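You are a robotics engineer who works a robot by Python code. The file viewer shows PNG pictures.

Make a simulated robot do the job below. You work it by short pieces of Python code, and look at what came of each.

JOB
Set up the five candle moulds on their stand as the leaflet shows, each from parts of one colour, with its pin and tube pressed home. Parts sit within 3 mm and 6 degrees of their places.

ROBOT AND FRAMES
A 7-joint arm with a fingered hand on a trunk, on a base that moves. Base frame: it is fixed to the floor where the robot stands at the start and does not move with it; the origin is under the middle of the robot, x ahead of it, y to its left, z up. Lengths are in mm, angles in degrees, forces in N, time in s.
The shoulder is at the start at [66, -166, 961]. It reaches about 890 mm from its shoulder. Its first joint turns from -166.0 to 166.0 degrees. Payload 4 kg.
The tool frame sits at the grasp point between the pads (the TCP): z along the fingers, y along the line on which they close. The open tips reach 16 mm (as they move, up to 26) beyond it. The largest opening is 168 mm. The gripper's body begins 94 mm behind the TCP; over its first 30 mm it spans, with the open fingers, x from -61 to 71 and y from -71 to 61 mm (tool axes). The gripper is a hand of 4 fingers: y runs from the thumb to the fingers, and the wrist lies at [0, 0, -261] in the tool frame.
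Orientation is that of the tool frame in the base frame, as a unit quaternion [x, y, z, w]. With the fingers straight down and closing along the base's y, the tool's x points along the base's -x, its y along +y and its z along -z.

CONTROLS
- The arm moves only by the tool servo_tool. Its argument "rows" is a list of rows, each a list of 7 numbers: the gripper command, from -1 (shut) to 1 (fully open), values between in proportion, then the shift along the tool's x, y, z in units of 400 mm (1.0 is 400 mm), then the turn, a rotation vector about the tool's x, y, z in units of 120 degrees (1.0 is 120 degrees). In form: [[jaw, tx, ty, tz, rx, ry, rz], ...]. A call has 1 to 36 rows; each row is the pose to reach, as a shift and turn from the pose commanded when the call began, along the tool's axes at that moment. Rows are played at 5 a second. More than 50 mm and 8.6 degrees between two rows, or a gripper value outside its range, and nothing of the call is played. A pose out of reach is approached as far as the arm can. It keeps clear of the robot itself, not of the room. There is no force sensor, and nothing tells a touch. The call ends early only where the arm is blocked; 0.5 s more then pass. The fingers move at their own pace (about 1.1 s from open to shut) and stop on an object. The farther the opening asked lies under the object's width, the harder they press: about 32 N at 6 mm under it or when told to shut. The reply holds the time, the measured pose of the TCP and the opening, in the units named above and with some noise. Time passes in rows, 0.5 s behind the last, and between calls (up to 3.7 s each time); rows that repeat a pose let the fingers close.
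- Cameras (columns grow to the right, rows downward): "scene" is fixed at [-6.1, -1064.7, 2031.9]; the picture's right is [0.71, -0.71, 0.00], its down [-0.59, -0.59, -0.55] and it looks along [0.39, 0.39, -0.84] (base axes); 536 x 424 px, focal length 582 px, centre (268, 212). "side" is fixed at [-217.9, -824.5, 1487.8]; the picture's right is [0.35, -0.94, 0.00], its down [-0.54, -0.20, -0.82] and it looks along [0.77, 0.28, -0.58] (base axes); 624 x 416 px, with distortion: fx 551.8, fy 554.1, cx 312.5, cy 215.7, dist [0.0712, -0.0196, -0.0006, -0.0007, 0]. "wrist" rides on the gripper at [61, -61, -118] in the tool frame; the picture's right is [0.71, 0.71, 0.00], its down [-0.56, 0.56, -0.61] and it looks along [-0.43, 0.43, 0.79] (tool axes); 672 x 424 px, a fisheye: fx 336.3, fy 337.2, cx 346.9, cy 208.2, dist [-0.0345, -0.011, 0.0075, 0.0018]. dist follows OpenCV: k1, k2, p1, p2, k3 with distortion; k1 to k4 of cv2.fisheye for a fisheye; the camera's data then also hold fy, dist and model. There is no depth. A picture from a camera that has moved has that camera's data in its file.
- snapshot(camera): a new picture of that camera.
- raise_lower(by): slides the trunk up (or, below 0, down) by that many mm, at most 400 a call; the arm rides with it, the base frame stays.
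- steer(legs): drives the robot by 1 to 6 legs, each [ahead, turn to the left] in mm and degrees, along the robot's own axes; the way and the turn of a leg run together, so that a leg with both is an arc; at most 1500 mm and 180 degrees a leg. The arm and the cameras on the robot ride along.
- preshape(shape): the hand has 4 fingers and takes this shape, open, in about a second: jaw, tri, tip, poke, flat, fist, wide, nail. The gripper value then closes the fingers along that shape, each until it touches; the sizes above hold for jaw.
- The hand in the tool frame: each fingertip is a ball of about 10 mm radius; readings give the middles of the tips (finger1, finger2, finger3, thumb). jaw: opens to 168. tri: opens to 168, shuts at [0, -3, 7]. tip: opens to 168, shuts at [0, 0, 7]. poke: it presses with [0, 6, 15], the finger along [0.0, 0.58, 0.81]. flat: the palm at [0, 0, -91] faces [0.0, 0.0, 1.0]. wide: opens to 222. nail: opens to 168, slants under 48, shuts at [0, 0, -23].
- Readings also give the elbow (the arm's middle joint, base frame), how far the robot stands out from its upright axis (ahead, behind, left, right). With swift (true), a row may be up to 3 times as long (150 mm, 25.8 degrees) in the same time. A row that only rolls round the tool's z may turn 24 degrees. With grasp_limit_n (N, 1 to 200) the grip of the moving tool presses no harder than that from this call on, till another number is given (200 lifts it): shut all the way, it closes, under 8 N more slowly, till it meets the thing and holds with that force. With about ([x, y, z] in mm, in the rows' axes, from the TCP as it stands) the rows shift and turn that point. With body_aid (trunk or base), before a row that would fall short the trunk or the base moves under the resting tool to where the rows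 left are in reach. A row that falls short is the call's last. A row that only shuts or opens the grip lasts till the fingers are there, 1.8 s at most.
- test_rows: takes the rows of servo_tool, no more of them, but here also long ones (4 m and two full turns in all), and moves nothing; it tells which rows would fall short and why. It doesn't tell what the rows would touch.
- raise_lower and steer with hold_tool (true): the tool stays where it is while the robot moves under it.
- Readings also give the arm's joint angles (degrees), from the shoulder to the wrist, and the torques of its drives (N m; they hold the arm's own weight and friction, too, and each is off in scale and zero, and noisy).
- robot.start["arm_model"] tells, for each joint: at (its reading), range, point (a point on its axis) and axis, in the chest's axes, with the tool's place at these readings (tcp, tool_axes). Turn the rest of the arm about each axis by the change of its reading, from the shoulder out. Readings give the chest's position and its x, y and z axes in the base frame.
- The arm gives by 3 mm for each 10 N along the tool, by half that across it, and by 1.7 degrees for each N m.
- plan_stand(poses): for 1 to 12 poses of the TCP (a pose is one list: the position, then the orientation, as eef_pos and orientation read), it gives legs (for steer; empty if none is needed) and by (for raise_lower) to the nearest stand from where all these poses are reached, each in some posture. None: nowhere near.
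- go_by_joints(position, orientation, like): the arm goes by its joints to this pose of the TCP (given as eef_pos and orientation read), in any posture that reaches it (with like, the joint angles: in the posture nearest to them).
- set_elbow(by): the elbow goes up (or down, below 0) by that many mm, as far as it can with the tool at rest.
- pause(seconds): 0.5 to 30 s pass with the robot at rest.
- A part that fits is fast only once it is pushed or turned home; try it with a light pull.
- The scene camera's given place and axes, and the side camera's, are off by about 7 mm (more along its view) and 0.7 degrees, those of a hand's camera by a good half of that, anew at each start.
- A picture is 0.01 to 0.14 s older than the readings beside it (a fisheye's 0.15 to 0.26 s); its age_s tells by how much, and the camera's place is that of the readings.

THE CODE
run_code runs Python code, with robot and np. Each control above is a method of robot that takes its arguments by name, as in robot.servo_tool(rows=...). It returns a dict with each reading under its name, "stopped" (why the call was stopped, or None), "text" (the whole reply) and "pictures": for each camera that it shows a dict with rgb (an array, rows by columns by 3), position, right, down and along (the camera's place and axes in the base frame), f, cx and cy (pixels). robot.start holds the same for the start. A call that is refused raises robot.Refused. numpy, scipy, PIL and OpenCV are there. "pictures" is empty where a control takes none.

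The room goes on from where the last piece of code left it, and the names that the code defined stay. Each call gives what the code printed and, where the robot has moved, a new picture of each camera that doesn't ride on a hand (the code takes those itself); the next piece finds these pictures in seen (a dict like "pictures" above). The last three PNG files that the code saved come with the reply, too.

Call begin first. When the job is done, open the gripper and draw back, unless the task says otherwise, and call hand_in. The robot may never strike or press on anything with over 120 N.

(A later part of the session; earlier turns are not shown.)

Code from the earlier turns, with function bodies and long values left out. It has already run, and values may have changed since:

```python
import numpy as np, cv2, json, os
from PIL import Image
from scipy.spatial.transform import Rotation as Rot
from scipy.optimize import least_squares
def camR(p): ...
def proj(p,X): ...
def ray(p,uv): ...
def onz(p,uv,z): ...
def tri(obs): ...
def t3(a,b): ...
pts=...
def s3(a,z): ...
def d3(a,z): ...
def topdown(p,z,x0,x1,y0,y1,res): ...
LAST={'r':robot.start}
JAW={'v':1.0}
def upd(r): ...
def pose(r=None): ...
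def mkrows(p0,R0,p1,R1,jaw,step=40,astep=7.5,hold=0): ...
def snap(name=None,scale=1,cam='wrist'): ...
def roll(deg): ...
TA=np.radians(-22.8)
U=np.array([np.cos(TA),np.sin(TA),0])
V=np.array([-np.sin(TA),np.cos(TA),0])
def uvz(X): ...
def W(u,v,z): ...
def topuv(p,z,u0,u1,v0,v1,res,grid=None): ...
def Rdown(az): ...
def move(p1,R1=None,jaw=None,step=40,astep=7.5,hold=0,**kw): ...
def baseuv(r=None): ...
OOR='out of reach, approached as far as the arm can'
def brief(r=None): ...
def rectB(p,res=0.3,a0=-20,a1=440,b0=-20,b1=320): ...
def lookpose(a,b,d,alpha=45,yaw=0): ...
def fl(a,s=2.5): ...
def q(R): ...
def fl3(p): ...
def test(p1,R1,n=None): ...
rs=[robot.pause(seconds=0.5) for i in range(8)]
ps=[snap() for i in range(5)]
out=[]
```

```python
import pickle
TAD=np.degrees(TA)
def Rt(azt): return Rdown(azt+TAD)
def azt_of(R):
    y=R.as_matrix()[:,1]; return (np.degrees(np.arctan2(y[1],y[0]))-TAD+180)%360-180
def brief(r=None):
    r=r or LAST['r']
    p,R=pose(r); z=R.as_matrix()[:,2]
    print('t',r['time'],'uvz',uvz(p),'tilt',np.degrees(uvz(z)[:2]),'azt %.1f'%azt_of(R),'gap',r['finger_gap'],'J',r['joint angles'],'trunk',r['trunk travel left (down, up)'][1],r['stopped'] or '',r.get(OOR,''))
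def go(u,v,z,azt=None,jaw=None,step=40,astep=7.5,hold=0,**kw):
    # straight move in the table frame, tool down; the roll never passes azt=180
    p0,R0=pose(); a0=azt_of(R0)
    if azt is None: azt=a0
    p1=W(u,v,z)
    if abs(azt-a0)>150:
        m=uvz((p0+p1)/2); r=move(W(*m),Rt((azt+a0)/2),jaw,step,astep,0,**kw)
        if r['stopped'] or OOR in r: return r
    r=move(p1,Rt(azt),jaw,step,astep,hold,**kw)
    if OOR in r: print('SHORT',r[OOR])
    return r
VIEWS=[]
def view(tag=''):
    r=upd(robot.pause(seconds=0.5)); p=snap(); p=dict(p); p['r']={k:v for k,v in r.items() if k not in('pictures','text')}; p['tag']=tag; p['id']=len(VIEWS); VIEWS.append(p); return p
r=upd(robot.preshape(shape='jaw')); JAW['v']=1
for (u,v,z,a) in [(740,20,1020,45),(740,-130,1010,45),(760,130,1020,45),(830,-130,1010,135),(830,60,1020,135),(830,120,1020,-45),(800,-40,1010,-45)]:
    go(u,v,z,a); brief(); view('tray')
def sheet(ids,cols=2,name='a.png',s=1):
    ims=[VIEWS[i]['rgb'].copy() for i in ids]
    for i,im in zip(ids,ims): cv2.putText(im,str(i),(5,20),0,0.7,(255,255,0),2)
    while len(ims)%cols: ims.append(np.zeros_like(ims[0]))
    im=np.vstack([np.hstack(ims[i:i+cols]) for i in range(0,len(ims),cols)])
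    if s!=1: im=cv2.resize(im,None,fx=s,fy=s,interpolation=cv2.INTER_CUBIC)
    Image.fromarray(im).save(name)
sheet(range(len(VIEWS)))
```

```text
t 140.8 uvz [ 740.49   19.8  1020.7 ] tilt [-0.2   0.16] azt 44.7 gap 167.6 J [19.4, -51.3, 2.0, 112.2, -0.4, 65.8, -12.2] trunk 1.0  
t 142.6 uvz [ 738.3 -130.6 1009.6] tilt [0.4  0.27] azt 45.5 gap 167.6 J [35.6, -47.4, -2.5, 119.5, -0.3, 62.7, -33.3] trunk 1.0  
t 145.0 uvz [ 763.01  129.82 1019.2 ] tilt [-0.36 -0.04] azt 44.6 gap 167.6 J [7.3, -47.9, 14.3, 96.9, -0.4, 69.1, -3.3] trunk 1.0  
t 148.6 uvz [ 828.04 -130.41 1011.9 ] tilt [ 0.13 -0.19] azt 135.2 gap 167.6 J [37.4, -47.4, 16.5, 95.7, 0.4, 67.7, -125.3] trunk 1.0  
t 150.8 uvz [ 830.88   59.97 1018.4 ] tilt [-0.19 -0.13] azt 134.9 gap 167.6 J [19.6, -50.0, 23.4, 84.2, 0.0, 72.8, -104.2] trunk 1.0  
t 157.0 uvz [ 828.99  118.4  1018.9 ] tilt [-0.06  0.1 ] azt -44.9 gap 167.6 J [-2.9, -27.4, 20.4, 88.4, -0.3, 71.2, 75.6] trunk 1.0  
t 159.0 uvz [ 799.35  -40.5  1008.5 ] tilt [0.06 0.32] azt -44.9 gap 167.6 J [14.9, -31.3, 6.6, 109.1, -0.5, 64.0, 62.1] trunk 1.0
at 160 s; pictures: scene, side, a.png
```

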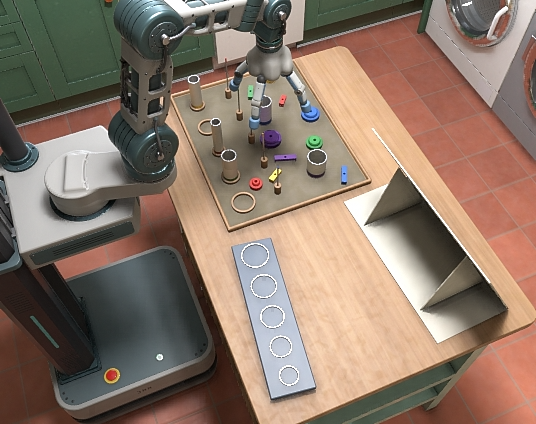

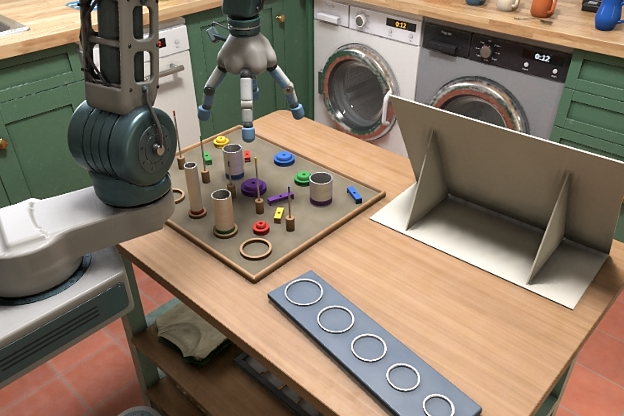

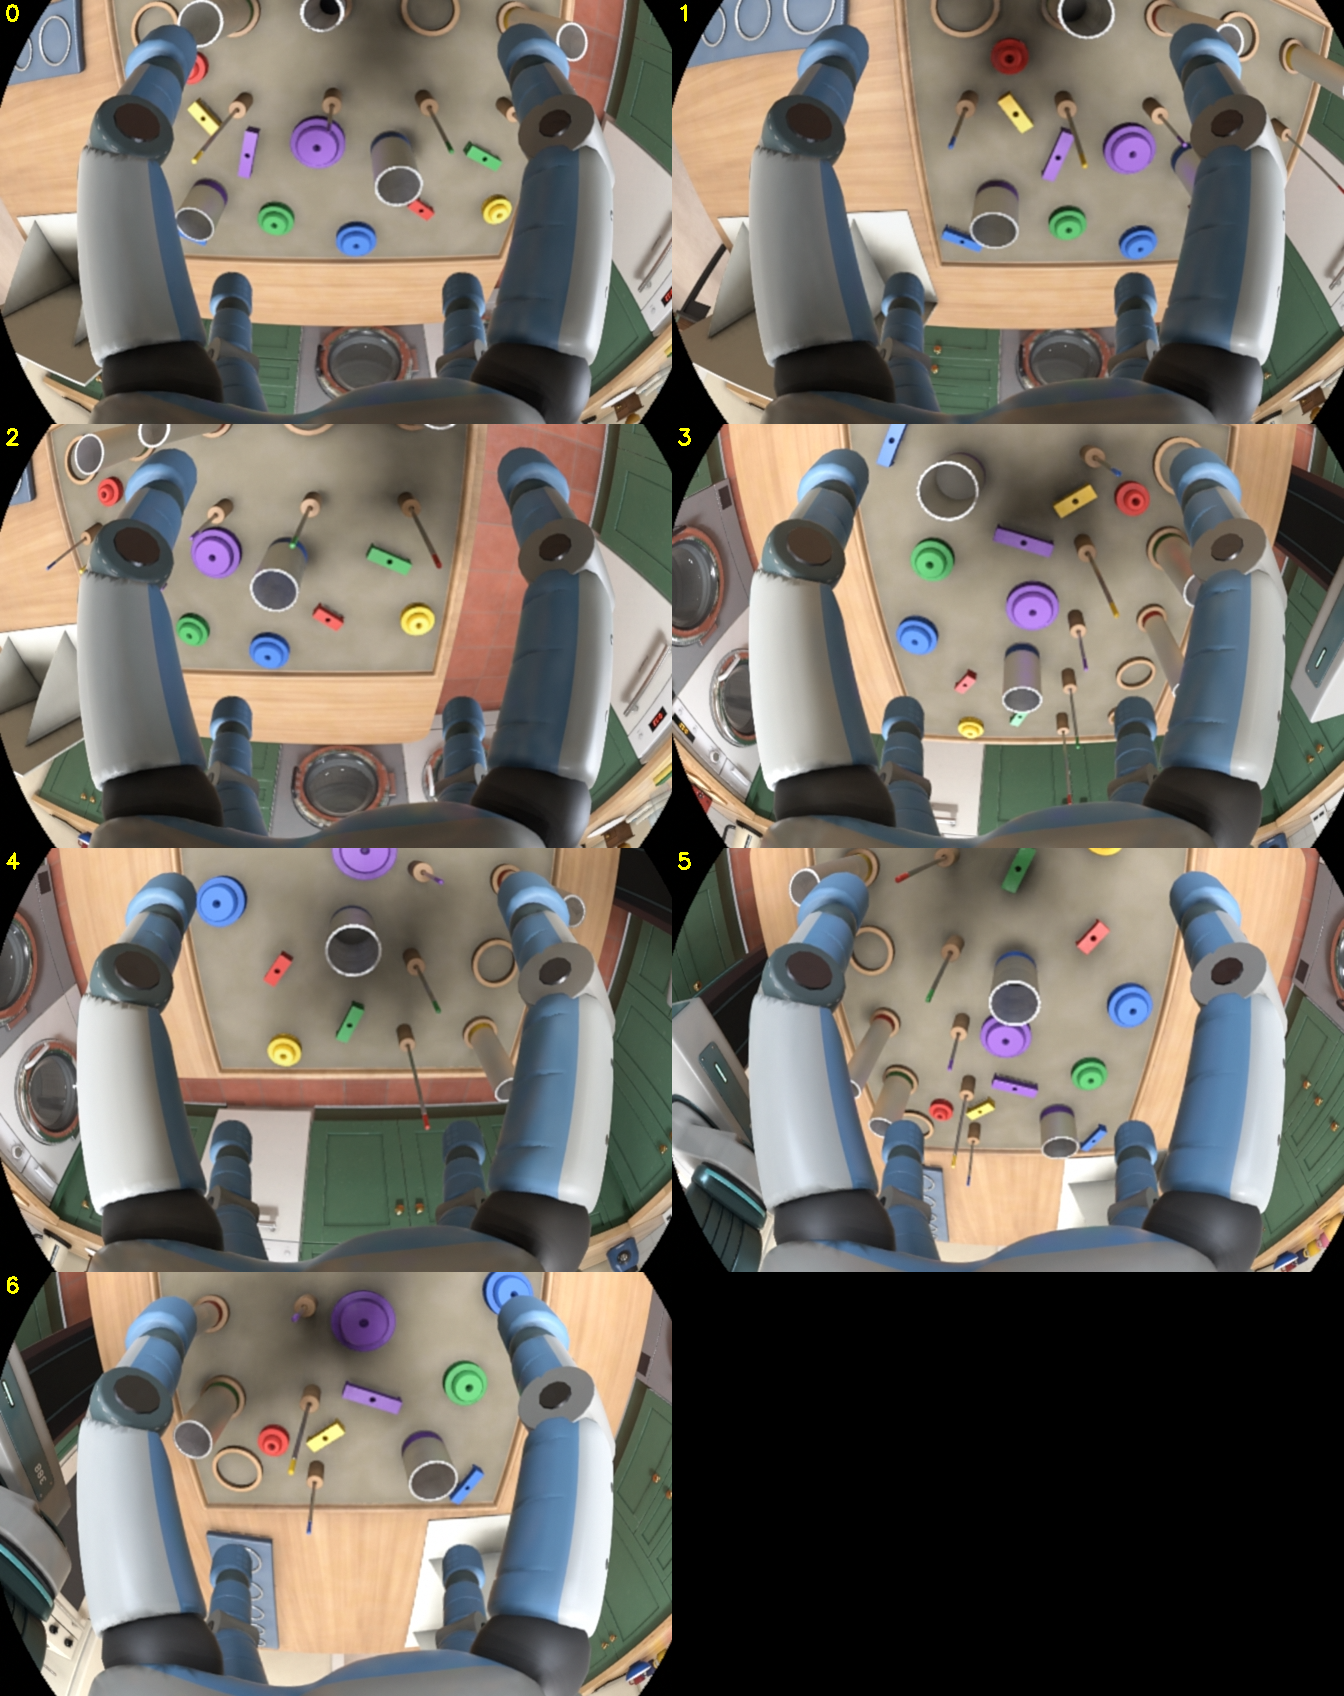

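```python
for (u,v,z,a) in [(650,-300,1010,-45),(625,-420,900,-45),(600,-400,900,45),(580,-560,900,45),(620,-580,900,110),(660,-480,900,-100),(620,-560,900,-45)]:
    go(u,v,z,a); brief(); view('stand')
sheet(range(7,len(VIEWS)))
```

```text
t 161.9 uvz [ 649.65 -299.56 1010.9 ] tilt [ 0.16 -0.03] azt -45.1 gap 167.6 J [47.8, -28.4, -15.4, 131.9, 0.1, 63.4, 25.7] trunk 1.0  
t 163.9 uvz [ 624.27 -421.63  899.8 ] tilt [-0.16  0.03] azt -44.9 gap 167.6 J [59.9, -21.5, 9.9, 130.2, 0.0, 40.1, 6.8] trunk 1.0  
t 167.4 uvz [ 602.91 -398.18  899.6 ] tilt [-0.09  0.13] azt 45.0 gap 167.6 J [73.0, -42.2, 7.5, 133.4, 0.0, 39.2, -75.5] trunk 1.0  
t 169.5 uvz [ 578.5  -559.98  899.9 ] tilt [0.02 0.11] azt 45.0 gap 167.6 J [80.2, -28.2, 25.5, 106.7, -0.1, 48.0, -96.7] trunk 1.0  
t 172.1 uvz [ 620.16 -580.11  899.8 ] tilt [-0.27  0.38] azt 110.3 gap 167.6 J [84.0, -36.1, 34.5, 91.6, 0.0, 54.3, -157.9] trunk 1.0  
t 179.3 uvz [ 659.19 -481.48  899.  ] tilt [-0.25  0.2 ] azt -100.0 gap 167.6 J [54.6, -9.6, 20.4, 114.6, 0.1, 45.2, 55.2] trunk 1.0  
t 181.9 uvz [ 619.17 -560.46  901.5 ] tilt [0. 0.] azt -45.1 gap 167.6 J [67.2, -15.0, 27.3, 103.4, -0.1, 49.4, -6.8] trunk 1.0
at 182 s; pictures: scene, side, a.png
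```

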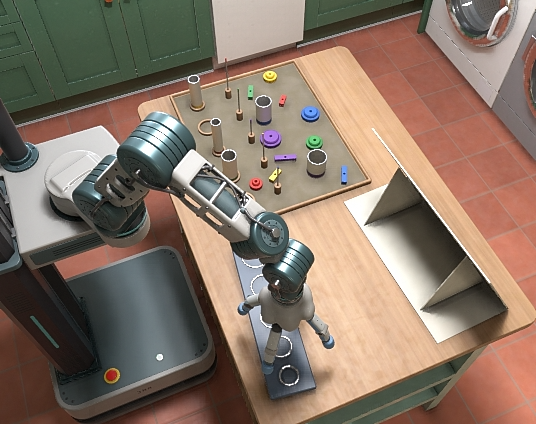

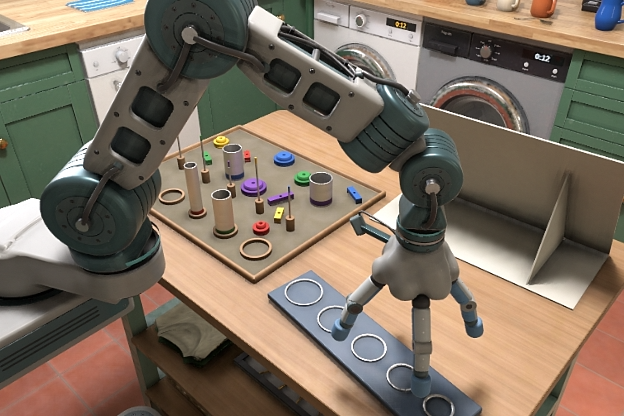

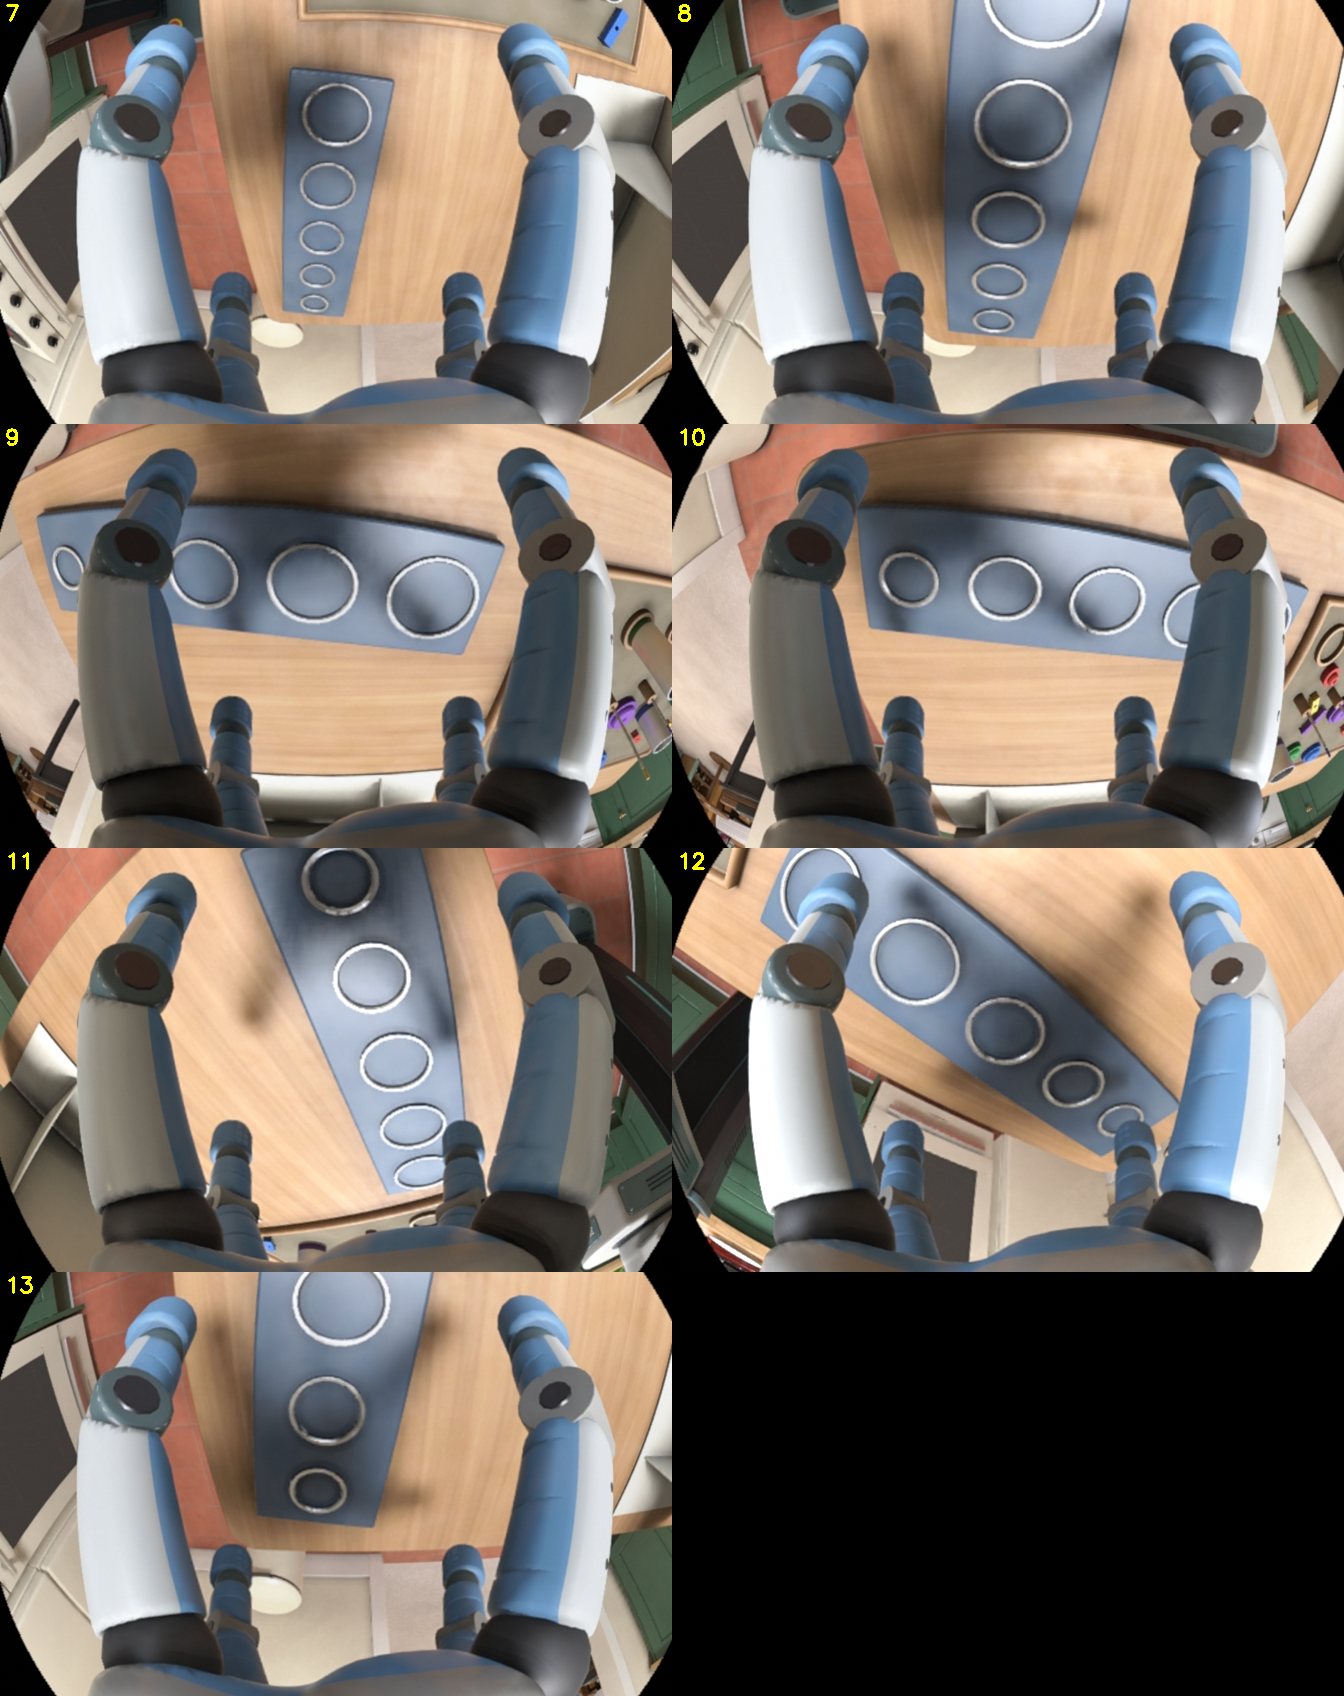

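```python
MT=np.array([U,V,[0,0,1]])   # base -> table
def orth(M):
    a,_,b=np.linalg.svd(M); return a@b
RC_T=orth(np.array([[.7071,.7071,0],[-.558,.558,-.614],[-.434,.434,.789]]))
HE={'dt':np.zeros(3),'dr':np.zeros(3)}   # in camera axes
# nominal camera in tool frame from the data
A=[];B=[]
for p in VIEWS:
    t,R=pose(p['r']); A.append(R.inv().apply(p['position']-t)); B.append(camR(p)@R.as_matrix())
print(np.mean(A,0),np.std(A,0)); print(np.mean(B,0).round(4).tolist(),np.std(B,0).max())
CAMT=np.mean(A,0); RC_T=orth(np.mean(B,0))
def cam(p,he=None,dp=None):
    he=he or HE
    Rc=orth(camR(p))@MT.T; C=MT@p['position']
    if p.get('model')=='fisheye':
        C=C+Rc.T@he['dt']; Rc=Rot.from_rotvec(he['dr']).as_matrix()@Rc
    if dp is not None:
        C=C+dp[:3]; Rc=Rc@Rot.from_rotvec(dp[3:]).as_matrix().T
    c={k:p[k] for k in('rgb','f','cx','cy','fy','dist','model') if k in p}
    c.update(position=C,right=Rc[0],down=Rc[1],along=Rc[2]); return c
def patch(c,C,half,res,interp=cv2.INTER_CUBIC):
    n=int(round(half/res)); s=np.arange(-n,n+1)*res
    Ug,Vg=np.meshgrid(-s,-s,indexing='ij')
    P=np.stack([C[0]+Ug.ravel(),C[1]+Vg.ravel(),np.full(Ug.size,C[2])],1)
    uv=proj(c,P).reshape(Ug.shape+(2,)).astype(np.float32)
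    return cv2.remap(c['rgb'],uv[...,0],uv[...,1],interp)
def samp(c,P):
    sh=P.shape[:-1]; uv=proj(c,P.reshape(-1,3)).astype(np.float32).reshape(sh[0],-1,2)
    im=cv2.remap(c['rgb'].astype(np.float32),uv[...,0],uv[...,1],cv2.INTER_CUBIC,borderValue=(np.nan,)*3)
    return im.reshape(sh+(3,))
FEAT={k:uvz(t3(*pts[k])[0]) for k in pts if 'base' in k or 'bar' in k or 'stand' in k or 'top' in k and 'board' not in k}
for k,v in FEAT.items(): print(k,v)
rows=[]
for k in [k for k in FEAT if 'base' in k or 'bar' in k]:
    rows.append(np.hstack([patch(cam(VIEWS[i]),FEAT[k],35,0.45) for i in range(7)]))
Image.fromarray(np.vstack(rows)).save('a.png')
rows=[]
for k in [k for k in FEAT if 'stand' in k]:
    rows.append(np.hstack([patch(cam(VIEWS[i]),FEAT[k],45,0.45) for i in range(7,14)]))
Image.fromarray(np.vstack(rows)).save('b.png')
```

```text
[  61.13  -61.33 -118.75] [0.95 1.06 0.92]
[[0.7067, 0.7075, 0.0], [-0.5581, 0.5575, -0.6146], [-0.4348, 0.4344, 0.7888]] 0.0012389673294168398
stand1 [ 633.88 -342.22  814.42]
stand2 [ 622.8  -426.13  815.31]
stand3 [ 612.83 -503.34  814.98]
stand4 [ 603.76 -575.06  814.21]
stand5 [ 594.27 -641.48  816.23]
ytube top [661.8  183.21 907.56]
rtube top [662.29  -0.5  923.86]
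gtube top [662.57 -92.41 894.51]
btube top [817.14  58.52 880.52]
ptube top [ 877.12 -160.82  866.22]
ybase [896.2  204.64 823.29]
bbase [946.27  24.91 825.53]
gbase [910.76 -76.79 825.94]
pbase [806.72 -18.15 824.33]
rbase [ 714.21 -144.8   822.96]
rpin top [755.25 176.82 952.71]
gpin top [757.51  88.79 922.84]
ppin top [755.86  -3.75 895.75]
ypin top [754.92 -94.17 939.21]
bpin top [ 757.97 -184.55  907.46]
gbar [821.69 171.04 813.35]
rbar [892.63 101.13 817.03]
pbar [817.9  -95.25 817.85]
ybar [ 769.87 -139.34  817.81]
bbar [ 937.26 -206.55  819.82]
at 182 s; pictures: a.png, b.png
```

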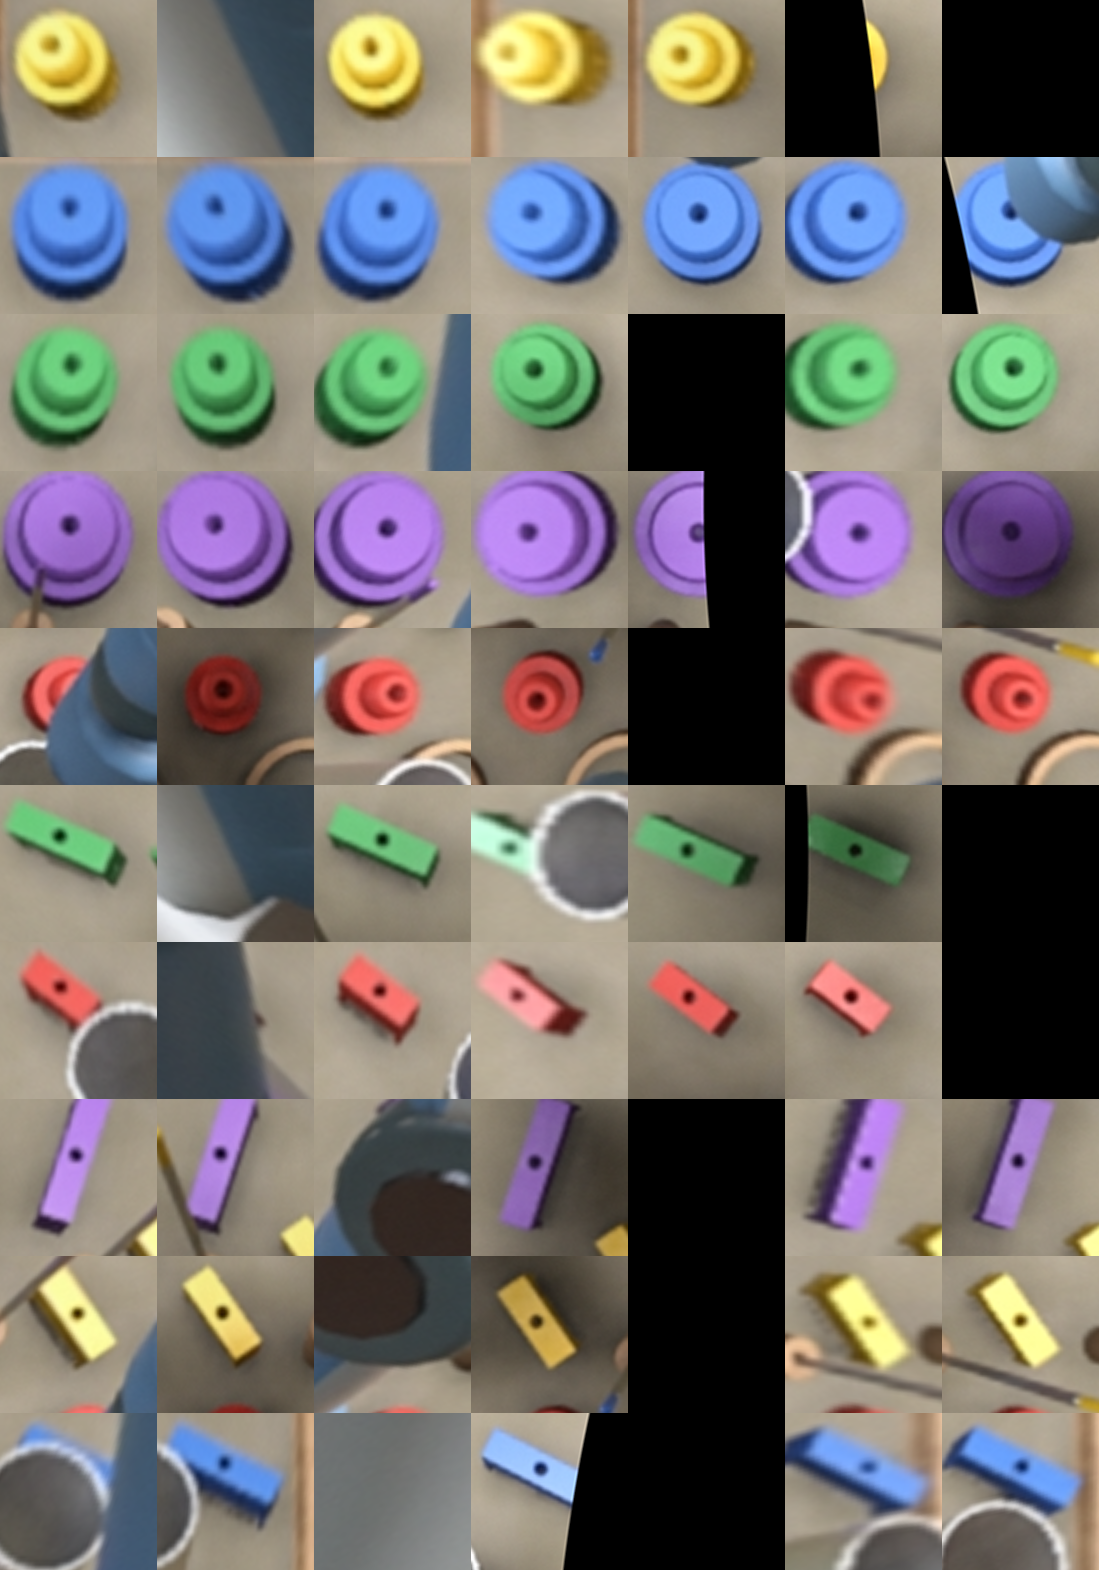

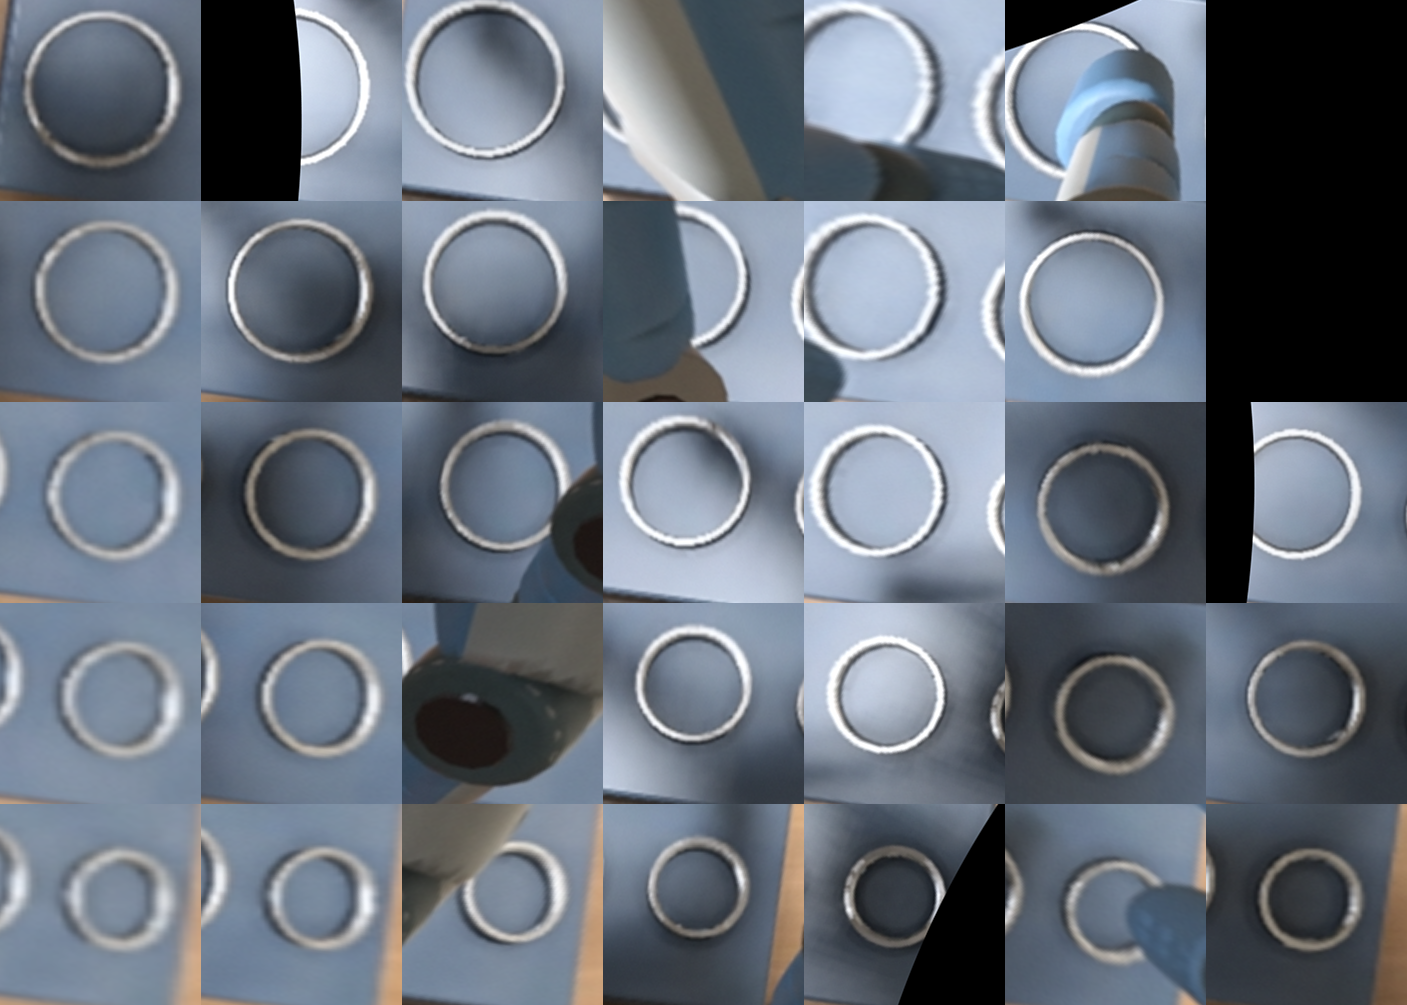

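```python
from scipy import ndimage as ndi
def holefit(c,C,search=12,res=0.2):
    im=patch(c,C,search+6,res).astype(float); g=im.max(2)
    n=(g.shape[0]-1)//2
    k=ndi.gaussian_filter(g,1.2/res); bg=ndi.gaussian_filter(ndi.grey_closing(g,size=int(9/res)),1/res)
    d=(bg-k)/(bg+5); sat=ndi.gaussian_filter((im.max(2)-im.min(2))/(im.max(2)+5),2.5/res)
    yy,xx=np.mgrid[:g.shape[0],:g.shape[1]]
    d=d*(sat>0.35)*(np.hypot(yy-n,xx-n)<search/res)
    y,x=np.unravel_index(d.argmax(),d.shape)
    for _ in range(5):
        rr=np.hypot(yy-y,xx-x)*res; ring=g[(rr>4.2)&(rr<5)]; w=np.clip(np.median(ring)*0.85-g,0,None)*(rr<4.5)
        if w.sum()==0: return None,0
        y=(w*yy).sum()/w.sum(); x=(w*xx).sum()/w.sum()
    return np.array([C[0]-(y-n)*res,C[1]-(x-n)*res,C[2]]),d.max()
def circfit(P,r0=None,c0=None,fs=0.3,fixr=False):
    c0=P.mean(0) if c0 is None else c0
    r0=np.linalg.norm(P-c0,axis=1).mean() if r0 is None else r0
    f=lambda x: np.linalg.norm(P-x[:2],axis=1)-(r0 if fixr else x[2])
    s=least_squares(f,[c0[0],c0[1],r0],loss='cauchy',f_scale=fs); e=f(s.x)
    return s.x,e
def ringfit(c,C,r0,wide=8):
    C=np.array(C,float); th=np.radians(np.arange(0,360,4))
    for w in (wide,4,3.5):
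        rs=np.arange(r0-w,r0+w,0.1); D=np.stack([np.cos(th),np.sin(th),0*th],1)
        I=samp(c,C+D[:,None,:]*rs[None,:,None]); ok=~np.isnan(I).any((1,2)); I=np.nan_to_num(I)
        g=I[...,0]
        gs=ndi.gaussian_filter1d(g,8,axis=1); j=gs.argmax(1)
        rr=[]
        for i in range(len(th)):
            lo=np.percentile(g[i],25); wv=np.clip(g[i]-(lo+gs[i,j[i]])/2,0,None)*(abs(rs-rs[j[i]])<3)
            rr.append((wv*rs).sum()/max(wv.sum(),1e-6))
        rr=np.array(rr); P=(C+D*rr[:,None])[ok&(rr>0)][:,:2]
        x,e=circfit(P,r0,C[:2],1.0 if w==wide else 0.3); C[:2]=x[:2]
    return C,x[2],np.mean(abs(e)<0.6)*len(P)/len(th)
OBS=[]
good={'ybase':[0,2,4],'bbase':[0,1,2,3,4,5],'gbase':[0,1,2,3,5,6],'pbase':[0,1,2,3,5,6],'rbase':[1,2,3,6],'gbar':[0,2,4,5],'rbar':[0,2,3,4,5],'pbar':[0,1,3,5,6],'ybar':[0,1,3,5,6],'bbar':[1,3,6]}
for k,ids in good.items():
    s=[]
    for i in ids:
        c=cam(VIEWS[i]); X,qq=holefit(c,FEAT[k]+[5,3,0]); OBS.append((i,k,proj(c,X)[0])); s.append((i,X[:2].round(1).tolist(),round(qq,2)))
    print(k,s)
goodr={'stand1':([7,9],33),'stand2':([7,8,9,11,12],30),'stand3':([7,8,9,10,11,12],27),'stand4':([7,8,10,11,12,13],23.5),'stand5':([7,8,10,11,13],20.5)}
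for k,(ids,r0) in goodr.items():
    s=[]
    for i in ids:
        c=cam(VIEWS[i]); X,rr,qq=ringfit(c,FEAT[k]+[4,0,0],r0,10); OBS.append((i,k,proj(c,X)[0])); s.append((i,X[:2].round(1).tolist(),round(rr,1),round(qq,2)))
    print(k,s)
```

```text
ybase [(0, [911.4, 215.8], np.float64(0.27)), (2, [909.7, 214.2], np.float64(0.36)), (4, [907.2, 215.6], np.float64(0.32))]
bbase [(0, [958.6, 29.0], np.float64(0.4)), (1, [959.5, 33.6], np.float64(0.41)), (2, [957.7, 27.7], np.float64(0.45)), (3, [956.5, 32.6], np.float64(0.36)), (4, [956.0, 28.3], np.float64(0.55)), (5, [956.5, 27.9], np.float64(0.52))]
gbase [(0, [923.3, -73.7], np.float64(0.54)), (1, [923.7, -68.9], np.float64(0.55)), (2, [922.2, -74.0], np.float64(0.44)), (3, [921.0, -70.2], np.float64(0.59)), (5, [921.6, -74.9], np.float64(0.51)), (6, [921.7, -73.5], np.float64(0.63))]
pbase [(0, [817.5, -14.1], np.float64(0.62)), (1, [817.9, -9.3], np.float64(0.54)), (2, [816.1, -15.6], np.float64(0.61)), (3, [814.6, -8.9], np.float64(0.52)), (5, [814.2, -16.1], np.float64(0.56)), (6, [814.7, -14.1], np.float64(0.46))]
rbase [(1, [721.8, -139.3], np.float64(0.63)), (2, [720.2, -146.0], np.float64(0.43)), (3, [716.9, -139.2], np.float64(0.6)), (6, [717.9, -145.5], np.float64(0.49))]
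gbar [(0, [834.1, 179.5], np.float64(0.64)), (2, [832.4, 175.6], np.float64(0.68)), (4, [827.6, 179.6], np.float64(0.61)), (5, [827.6, 174.7], np.float64(0.69))]
rbar [(0, [907.8, 109.2], np.float64(0.49)), (2, [906.1, 106.8], np.float64(0.55)), (3, [889.4, 93.0], np.float64(0.42)), (4, [903.2, 109.0], np.float64(0.56)), (5, [903.3, 106.7], np.float64(0.62))]
pbar [(0, [828.0, -94.1], np.float64(0.61)), (1, [828.6, -88.6], np.float64(0.64)), (3, [824.7, -88.8], np.float64(0.61)), (5, [824.4, -96.7], np.float64(0.51)), (6, [825.3, -94.1], np.float64(0.65))]
ybar [(0, [779.3, -139.0], np.float64(0.57)), (1, [779.6, -133.5], np.float64(0.66)), (3, [775.6, -133.6], np.float64(0.63)), (5, [775.3, -141.7], np.float64(0.35)), (6, [776.0, -139.4], np.float64(0.51))]
bbar [(1, [950.1, -201.6], np.float64(0.47)), (3, [947.4, -202.6], np.float64(0.58)), (6, [934.3, -208.6], np.float64(0.54))]
stand1 [(7, [639.2, -342.8], np.float64(33.3), np.float64(0.9)), (9, [644.3, -334.2], np.float64(34.0), np.float64(0.99))]
stand2 [(7, [627.3, -429.0], np.float64(30.0), np.float64(0.93)), (8, [627.8, -425.3], np.float64(30.8), np.float64(0.86)), (9, [631.5, -422.7], np.float64(30.6), np.float64(0.9)), (11, [617.8, -436.3], np.float64(30.0), np.float64(0.31)), (12, [621.8, -419.7], np.float64(30.6), np.float64(1.0))]
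stand3 [(7, [616.1, -509.8], np.float64(26.8), np.float64(0.88)), (8, [616.6, -507.7], np.float64(27.5), np.float64(0.84)), (9, [620.3, -504.3], np.float64(27.3), np.float64(0.8)), (10, [622.6, -494.8], np.float64(27.5), np.float64(0.89)), (11, [622.6, -515.4], np.float64(26.9), np.float64(0.36)), (12, [610.3, -502.1], np.float64(27.5), np.float64(0.83))]
stand4 [(7, [605.9, -585.3], np.float64(23.8), np.float64(0.71)), (8, [606.4, -584.4], np.float64(24.4), np.float64(0.81)), (10, [612.6, -570.5], np.float64(24.4), np.float64(1.0)), (11, [607.8, -566.6], np.float64(24.8), np.float64(1.0)), (12, [599.1, -579.1], np.float64(24.5), np.float64(0.79)), (13, [606.1, -574.8], np.float64(24.6), np.float64(0.86))]
stand5 [(7, [596.5, -651.1], np.float64(20.5), np.float64(0.77)), (8, [597.2, -651.4], np.float64(21.0), np.float64(0.74)), (10, [602.0, -639.0], np.float64(20.9), np.float64(0.92)), (11, [597.7, -637.3], np.float64(21.1), np.float64(0.76)), (13, [596.4, -643.5], np.float64(21.1), np.float64(0.88))]
at 182 s; pictures: none, as the robot has not moved
```

```python
OBS=[o for o in OBS if (o[0],o[1]) not in[(3,'rbar'),(6,'bbar'),(11,'stand2'),(11,'stand3')]]
def fromread(p):
    t,R=pose(p['r']); Rc=RC_T@R.as_matrix().T; q=dict(p); q.update(position=t+R.apply(CAMT),right=Rc[0],down=Rc[1],along=Rc[2]); return q
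def BA(OBS,src='pic',sp=None,sr=None,verbose=True,X0=None):
    X0=X0 or FEAT
    ks=sorted({o[1] for o in OBS}); vs=sorted({o[0] for o in OBS})
    P={i:(VIEWS[i] if src=='pic' else fromread(VIEWS[i])) for i in vs}
    x0=np.concatenate([np.zeros(6)]+[X0[k] for k in ks]+([np.zeros(6*len(vs))] if sp else []))
    byv={i:[o for o in OBS if o[0]==i] for i in vs}
    def unpack(x):
        he={'dt':x[:3],'dr':x[3:6]/1000}; X={k:x[6+3*j:9+3*j] for j,k in enumerate(ks)}
        dp={i:(x[6+3*len(ks)+6*j:][:6]*[1,1,1,1e-3,1e-3,1e-3] if sp else None) for j,i in enumerate(vs)}
        return he,X,dp
    def f(x):
        he,X,dp=unpack(x); e=[]
        for i in vs:
            c=cam(P[i],he,dp[i]); e.append((proj(c,[X[o[1]] for o in byv[i]])-np.array([o[2] for o in byv[i]])).ravel()/0.25)
        e.append(x[:3]/4); e.append(x[3:6]/8)
        if sp:
            for i in vs: e.append(dp[i]/([sp]*3+[np.radians(sr)]*3))
        return np.concatenate(e)
    s=least_squares(f,x0,loss='soft_l1',f_scale=2)
    he,X,dp=unpack(s.x); e=f(s.x)[:2*len(OBS)]*0.25
    cov=np.linalg.inv(s.jac.T@s.jac)
    if verbose: print(src,sp,'rms px %.2f'%np.sqrt((e**2).mean()),'dt',he['dt'],'dr deg',np.degrees(he['dr']),'sd',np.sqrt(np.diag(cov))[:6])
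    return he,X,dp
for src in('pic','read'):
    BA(OBS,src)
    he,X,dp=BA(OBS,src,1.0,0.2)
    for i in dp: print(i,dp[i][:3],np.degrees(dp[i][3:]))
    print({k:v.round(1).tolist() for k,v in X.items()})
```

```text
pic None rms px 0.51 dt [0.04 3.25 0.02] dr deg [-0.29  0.04  0.07] sd [0.2  2.51 3.24 0.7  0.64 0.59]
pic 1.0 rms px 0.08 dt [0.64 1.86 1.38] dr deg [-0.15  0.12  0.19] sd [0.76 2.6  3.29 2.25 2.88 3.23]
0 [-0.5   0.11 -0.06] [ 0.1  -0.04  0.06]
1 [-0.53 -0.5   0.79] [-0.04 -0.01 -0.01]
2 [0.23 0.04 0.3 ] [-0.03  0.04 -0.02]
3 [-0.08  0.24 -0.3 ] [-0.02 -0.04  0.04]
4 [-0.06  0.27 -0.07] [ 0.02  0.04 -0.  ]
5 [ 0.34 -0.83 -0.64] [-0.05 -0.04  0.01]
6 [0.59 0.63 0.  ] [ 0.11 -0.06  0.02]
7 [-0.38  0.15 -0.05] [0.05 0.08 0.05]
8 [-0.14  0.31  0.05] [-0.04  0.03 -0.1 ]
9 [ 0.21 -0.25  0.5 ] [-0.05 -0.07 -0.07]
10 [-0.47 -0.27  1.17] [-0.04 -0.02 -0.13]
11 [ 0.38  0.64 -0.74] [ 0.02 -0.04  0.07]
12 [ 0.29 -0.22 -0.5 ] [ 0.02 -0.08  0.03]
13 [ 0.09 -0.34 -0.32] [ 0.03 -0.02  0.04]
{'bbar': [945.6, -201.1, 826.2], 'bbase': [954.0, 29.4, 831.2], 'gbar': [827.7, 173.3, 825.9], 'gbase': [919.7, -71.1, 831.6], 'pbar': [825.2, -90.7, 825.9], 'pbase': [815.0, -13.0, 831.5], 'rbar': [901.2, 107.2, 825.9], 'rbase': [721.1, -140.2, 831.8], 'stand1': [638.6, -338.6, 827.0], 'stand2': [627.3, -421.8, 827.1], 'stand3': [616.8, -499.1, 826.9], 'stand4': [607.2, -570.4, 826.8], 'stand5': [598.2, -636.1, 826.8], 'ybar': [777.5, -134.5, 826.1], 'ybase': [905.2, 211.5, 830.8]}
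read None rms px 0.56 dt [0.24 1.18 2.47] dr deg [-0.16  0.04 -0.18] sd [0.18 2.5  3.21 0.73 0.59 0.61]
read 1.0 rms px 0.08 dt [1.66 1.83 1.48] dr deg [-0.12  0.3  -0.08] sd [0.77 2.61 3.29 2.25 2.91 3.23]
0 [-0.78  0.    0.26] [ 0.07 -0.    0.11]
1 [ 0.62 -0.34 -0.16] [-0.12 -0.01 -0.  ]
2 [-0.56  0.18  0.59] [-0.05  0.09  0.  ]
3 [-0.23  0.1  -0.47] [-0.02  0.01 -0.04]
4 [ 0.03  0.53 -0.03] [ 0.07  0.03 -0.01]
5 [ 0.65 -0.78 -0.44] [-0.06 -0.15  0.01]
6 [0.27 0.27 0.25] [ 0.03 -0.05 -0.06]
7 [ 0.02 -0.29 -0.05] [ 0.02 -0.02  0.04]
8 [ 0.62  0.66 -0.03] [-0.02 -0.07 -0.06]
9 [-0.25 -0.27  0.21] [-0.06  0.02 -0.02]
10 [-0.3  -0.29  0.1 ] [-0.03  0.03 -0.12]
11 [ 0.48  0.23 -0.49] [-0.02 -0.05  0.09]
12 [-0.22  0.13  0.26] [0.03 0.05 0.04]
13 [-0.31 -0.14 -0.01] [-0.01  0.04 -0.02]
{'bbar': [944.4, -201.0, 827.2], 'bbase': [953.7, 29.2, 832.3], 'gbar': [828.6, 173.6, 826.9], 'gbase': [919.0, -71.0, 832.4], 'pbar': [824.5, -90.0, 826.5], 'pbase': [814.7, -12.2, 832.3], 'rbar': [901.5, 107.1, 826.9], 'rbase': [720.1, -139.0, 832.1], 'stand1': [640.1, -338.3, 826.7], 'stand2': [628.3, -421.4, 826.9], 'stand3': [617.4, -498.3, 827.0], 'stand4': [607.5, -569.5, 827.0], 'stand5': [598.1, -634.9, 826.8], 'ybar': [776.7, -133.6, 826.6], 'ybase': [906.1, 211.1, 832.0]}
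at 182 s; pictures: none, as the robot has not moved
```

```python
FEAT.update(X); HE.update(BA(OBS,'pic',1.0,0.2,False)[0])
def tiltR(azt,tu,tv):
    # lean the tool's z toward +u by tu and toward +v by tv (deg)
    return Rot.from_rotvec(np.radians(-tu)*V+np.radians(tv)*U)*Rt(azt)
n0=len(VIEWS)
for (u,v,z,a,tu,tv) in [(620,-520,950,-45,0,25),(660,-480,940,-45,28,0),(660,-470,940,0,25,-15),(640,-500,940,45,25,0),(600,-500,950,45,0,-28),(600,-470,950,45,-15,0),(620,-440,950,45,0,22)]:
    R=tiltR(a,tu,tv); tips=np.array([u,v,z])+(MT@R.apply([[94,0,7],[0,94,7],[-94,0,7],[0,-94,7]]).T).T
    assert tips[:,2].min()>870
    move(W(u,v,z),R); brief(); view('tilt')
go(620,-480,950,45); brief()
sheet(range(n0,len(VIEWS)))
```

```text
t 183.9 uvz [ 619.41 -519.24  952.  ] tilt [ 0.03 23.88] azt -42.4 gap 167.6 J [64.0, 3.8, 45.4, 71.2, -68.4, 80.1, 43.9] trunk 1.0  
t 186.1 uvz [ 659.76 -481.56  939.1 ] tilt [26.93  0.25] azt -48.2 gap 167.6 J [99.5, -53.3, 16.9, 118.6, -21.8, 22.8, 11.0] trunk 1.0  
t 188.5 uvz [ 660.45 -469.01  941.3 ] tilt [ 24.11 -14.57] azt 3.6 gap 167.6 J [96.5, -68.0, 8.8, 129.7, 1.5, 12.2, -28.9] trunk 1.0  
t 190.7 uvz [ 640.06 -499.71  940.3 ] tilt [24.06 -0.02] azt 47.9 gap 167.6 J [103.8, -56.0, 18.9, 113.7, -20.6, 28.4, -79.7] trunk 1.0  
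t 192.7 uvz [ 598.62 -499.45  950.7 ] tilt [  0.22 -26.68] azt 41.6 gap 167.6 J [87.5, -72.3, 10.5, 126.1, 31.7, 31.2, -79.6] trunk 1.0  
t 194.9 uvz [ 600.18 -470.92  949.2 ] tilt [-14.93   0.05] azt 45.8 gap 167.6 J [81.1, -52.0, 23.2, 101.4, 19.2, 67.5, -90.7] trunk 1.0  
t 196.6 uvz [ 620.44 -439.62  948.6 ] tilt [-0.1  21.22] azt 43.0 gap 167.6 J [84.1, -34.1, 28.2, 97.4, -37.6, 67.2, -61.6] trunk 1.0  
t 198.2 uvz [ 620.62 -481.09  952.4 ] tilt [0.27 0.18] azt 45.1 gap 167.6 J [88.9, -52.8, 18.1, 106.3, -0.6, 55.5, -80.4] trunk 1.0
at 198 s; pictures: scene, side, a.png
```

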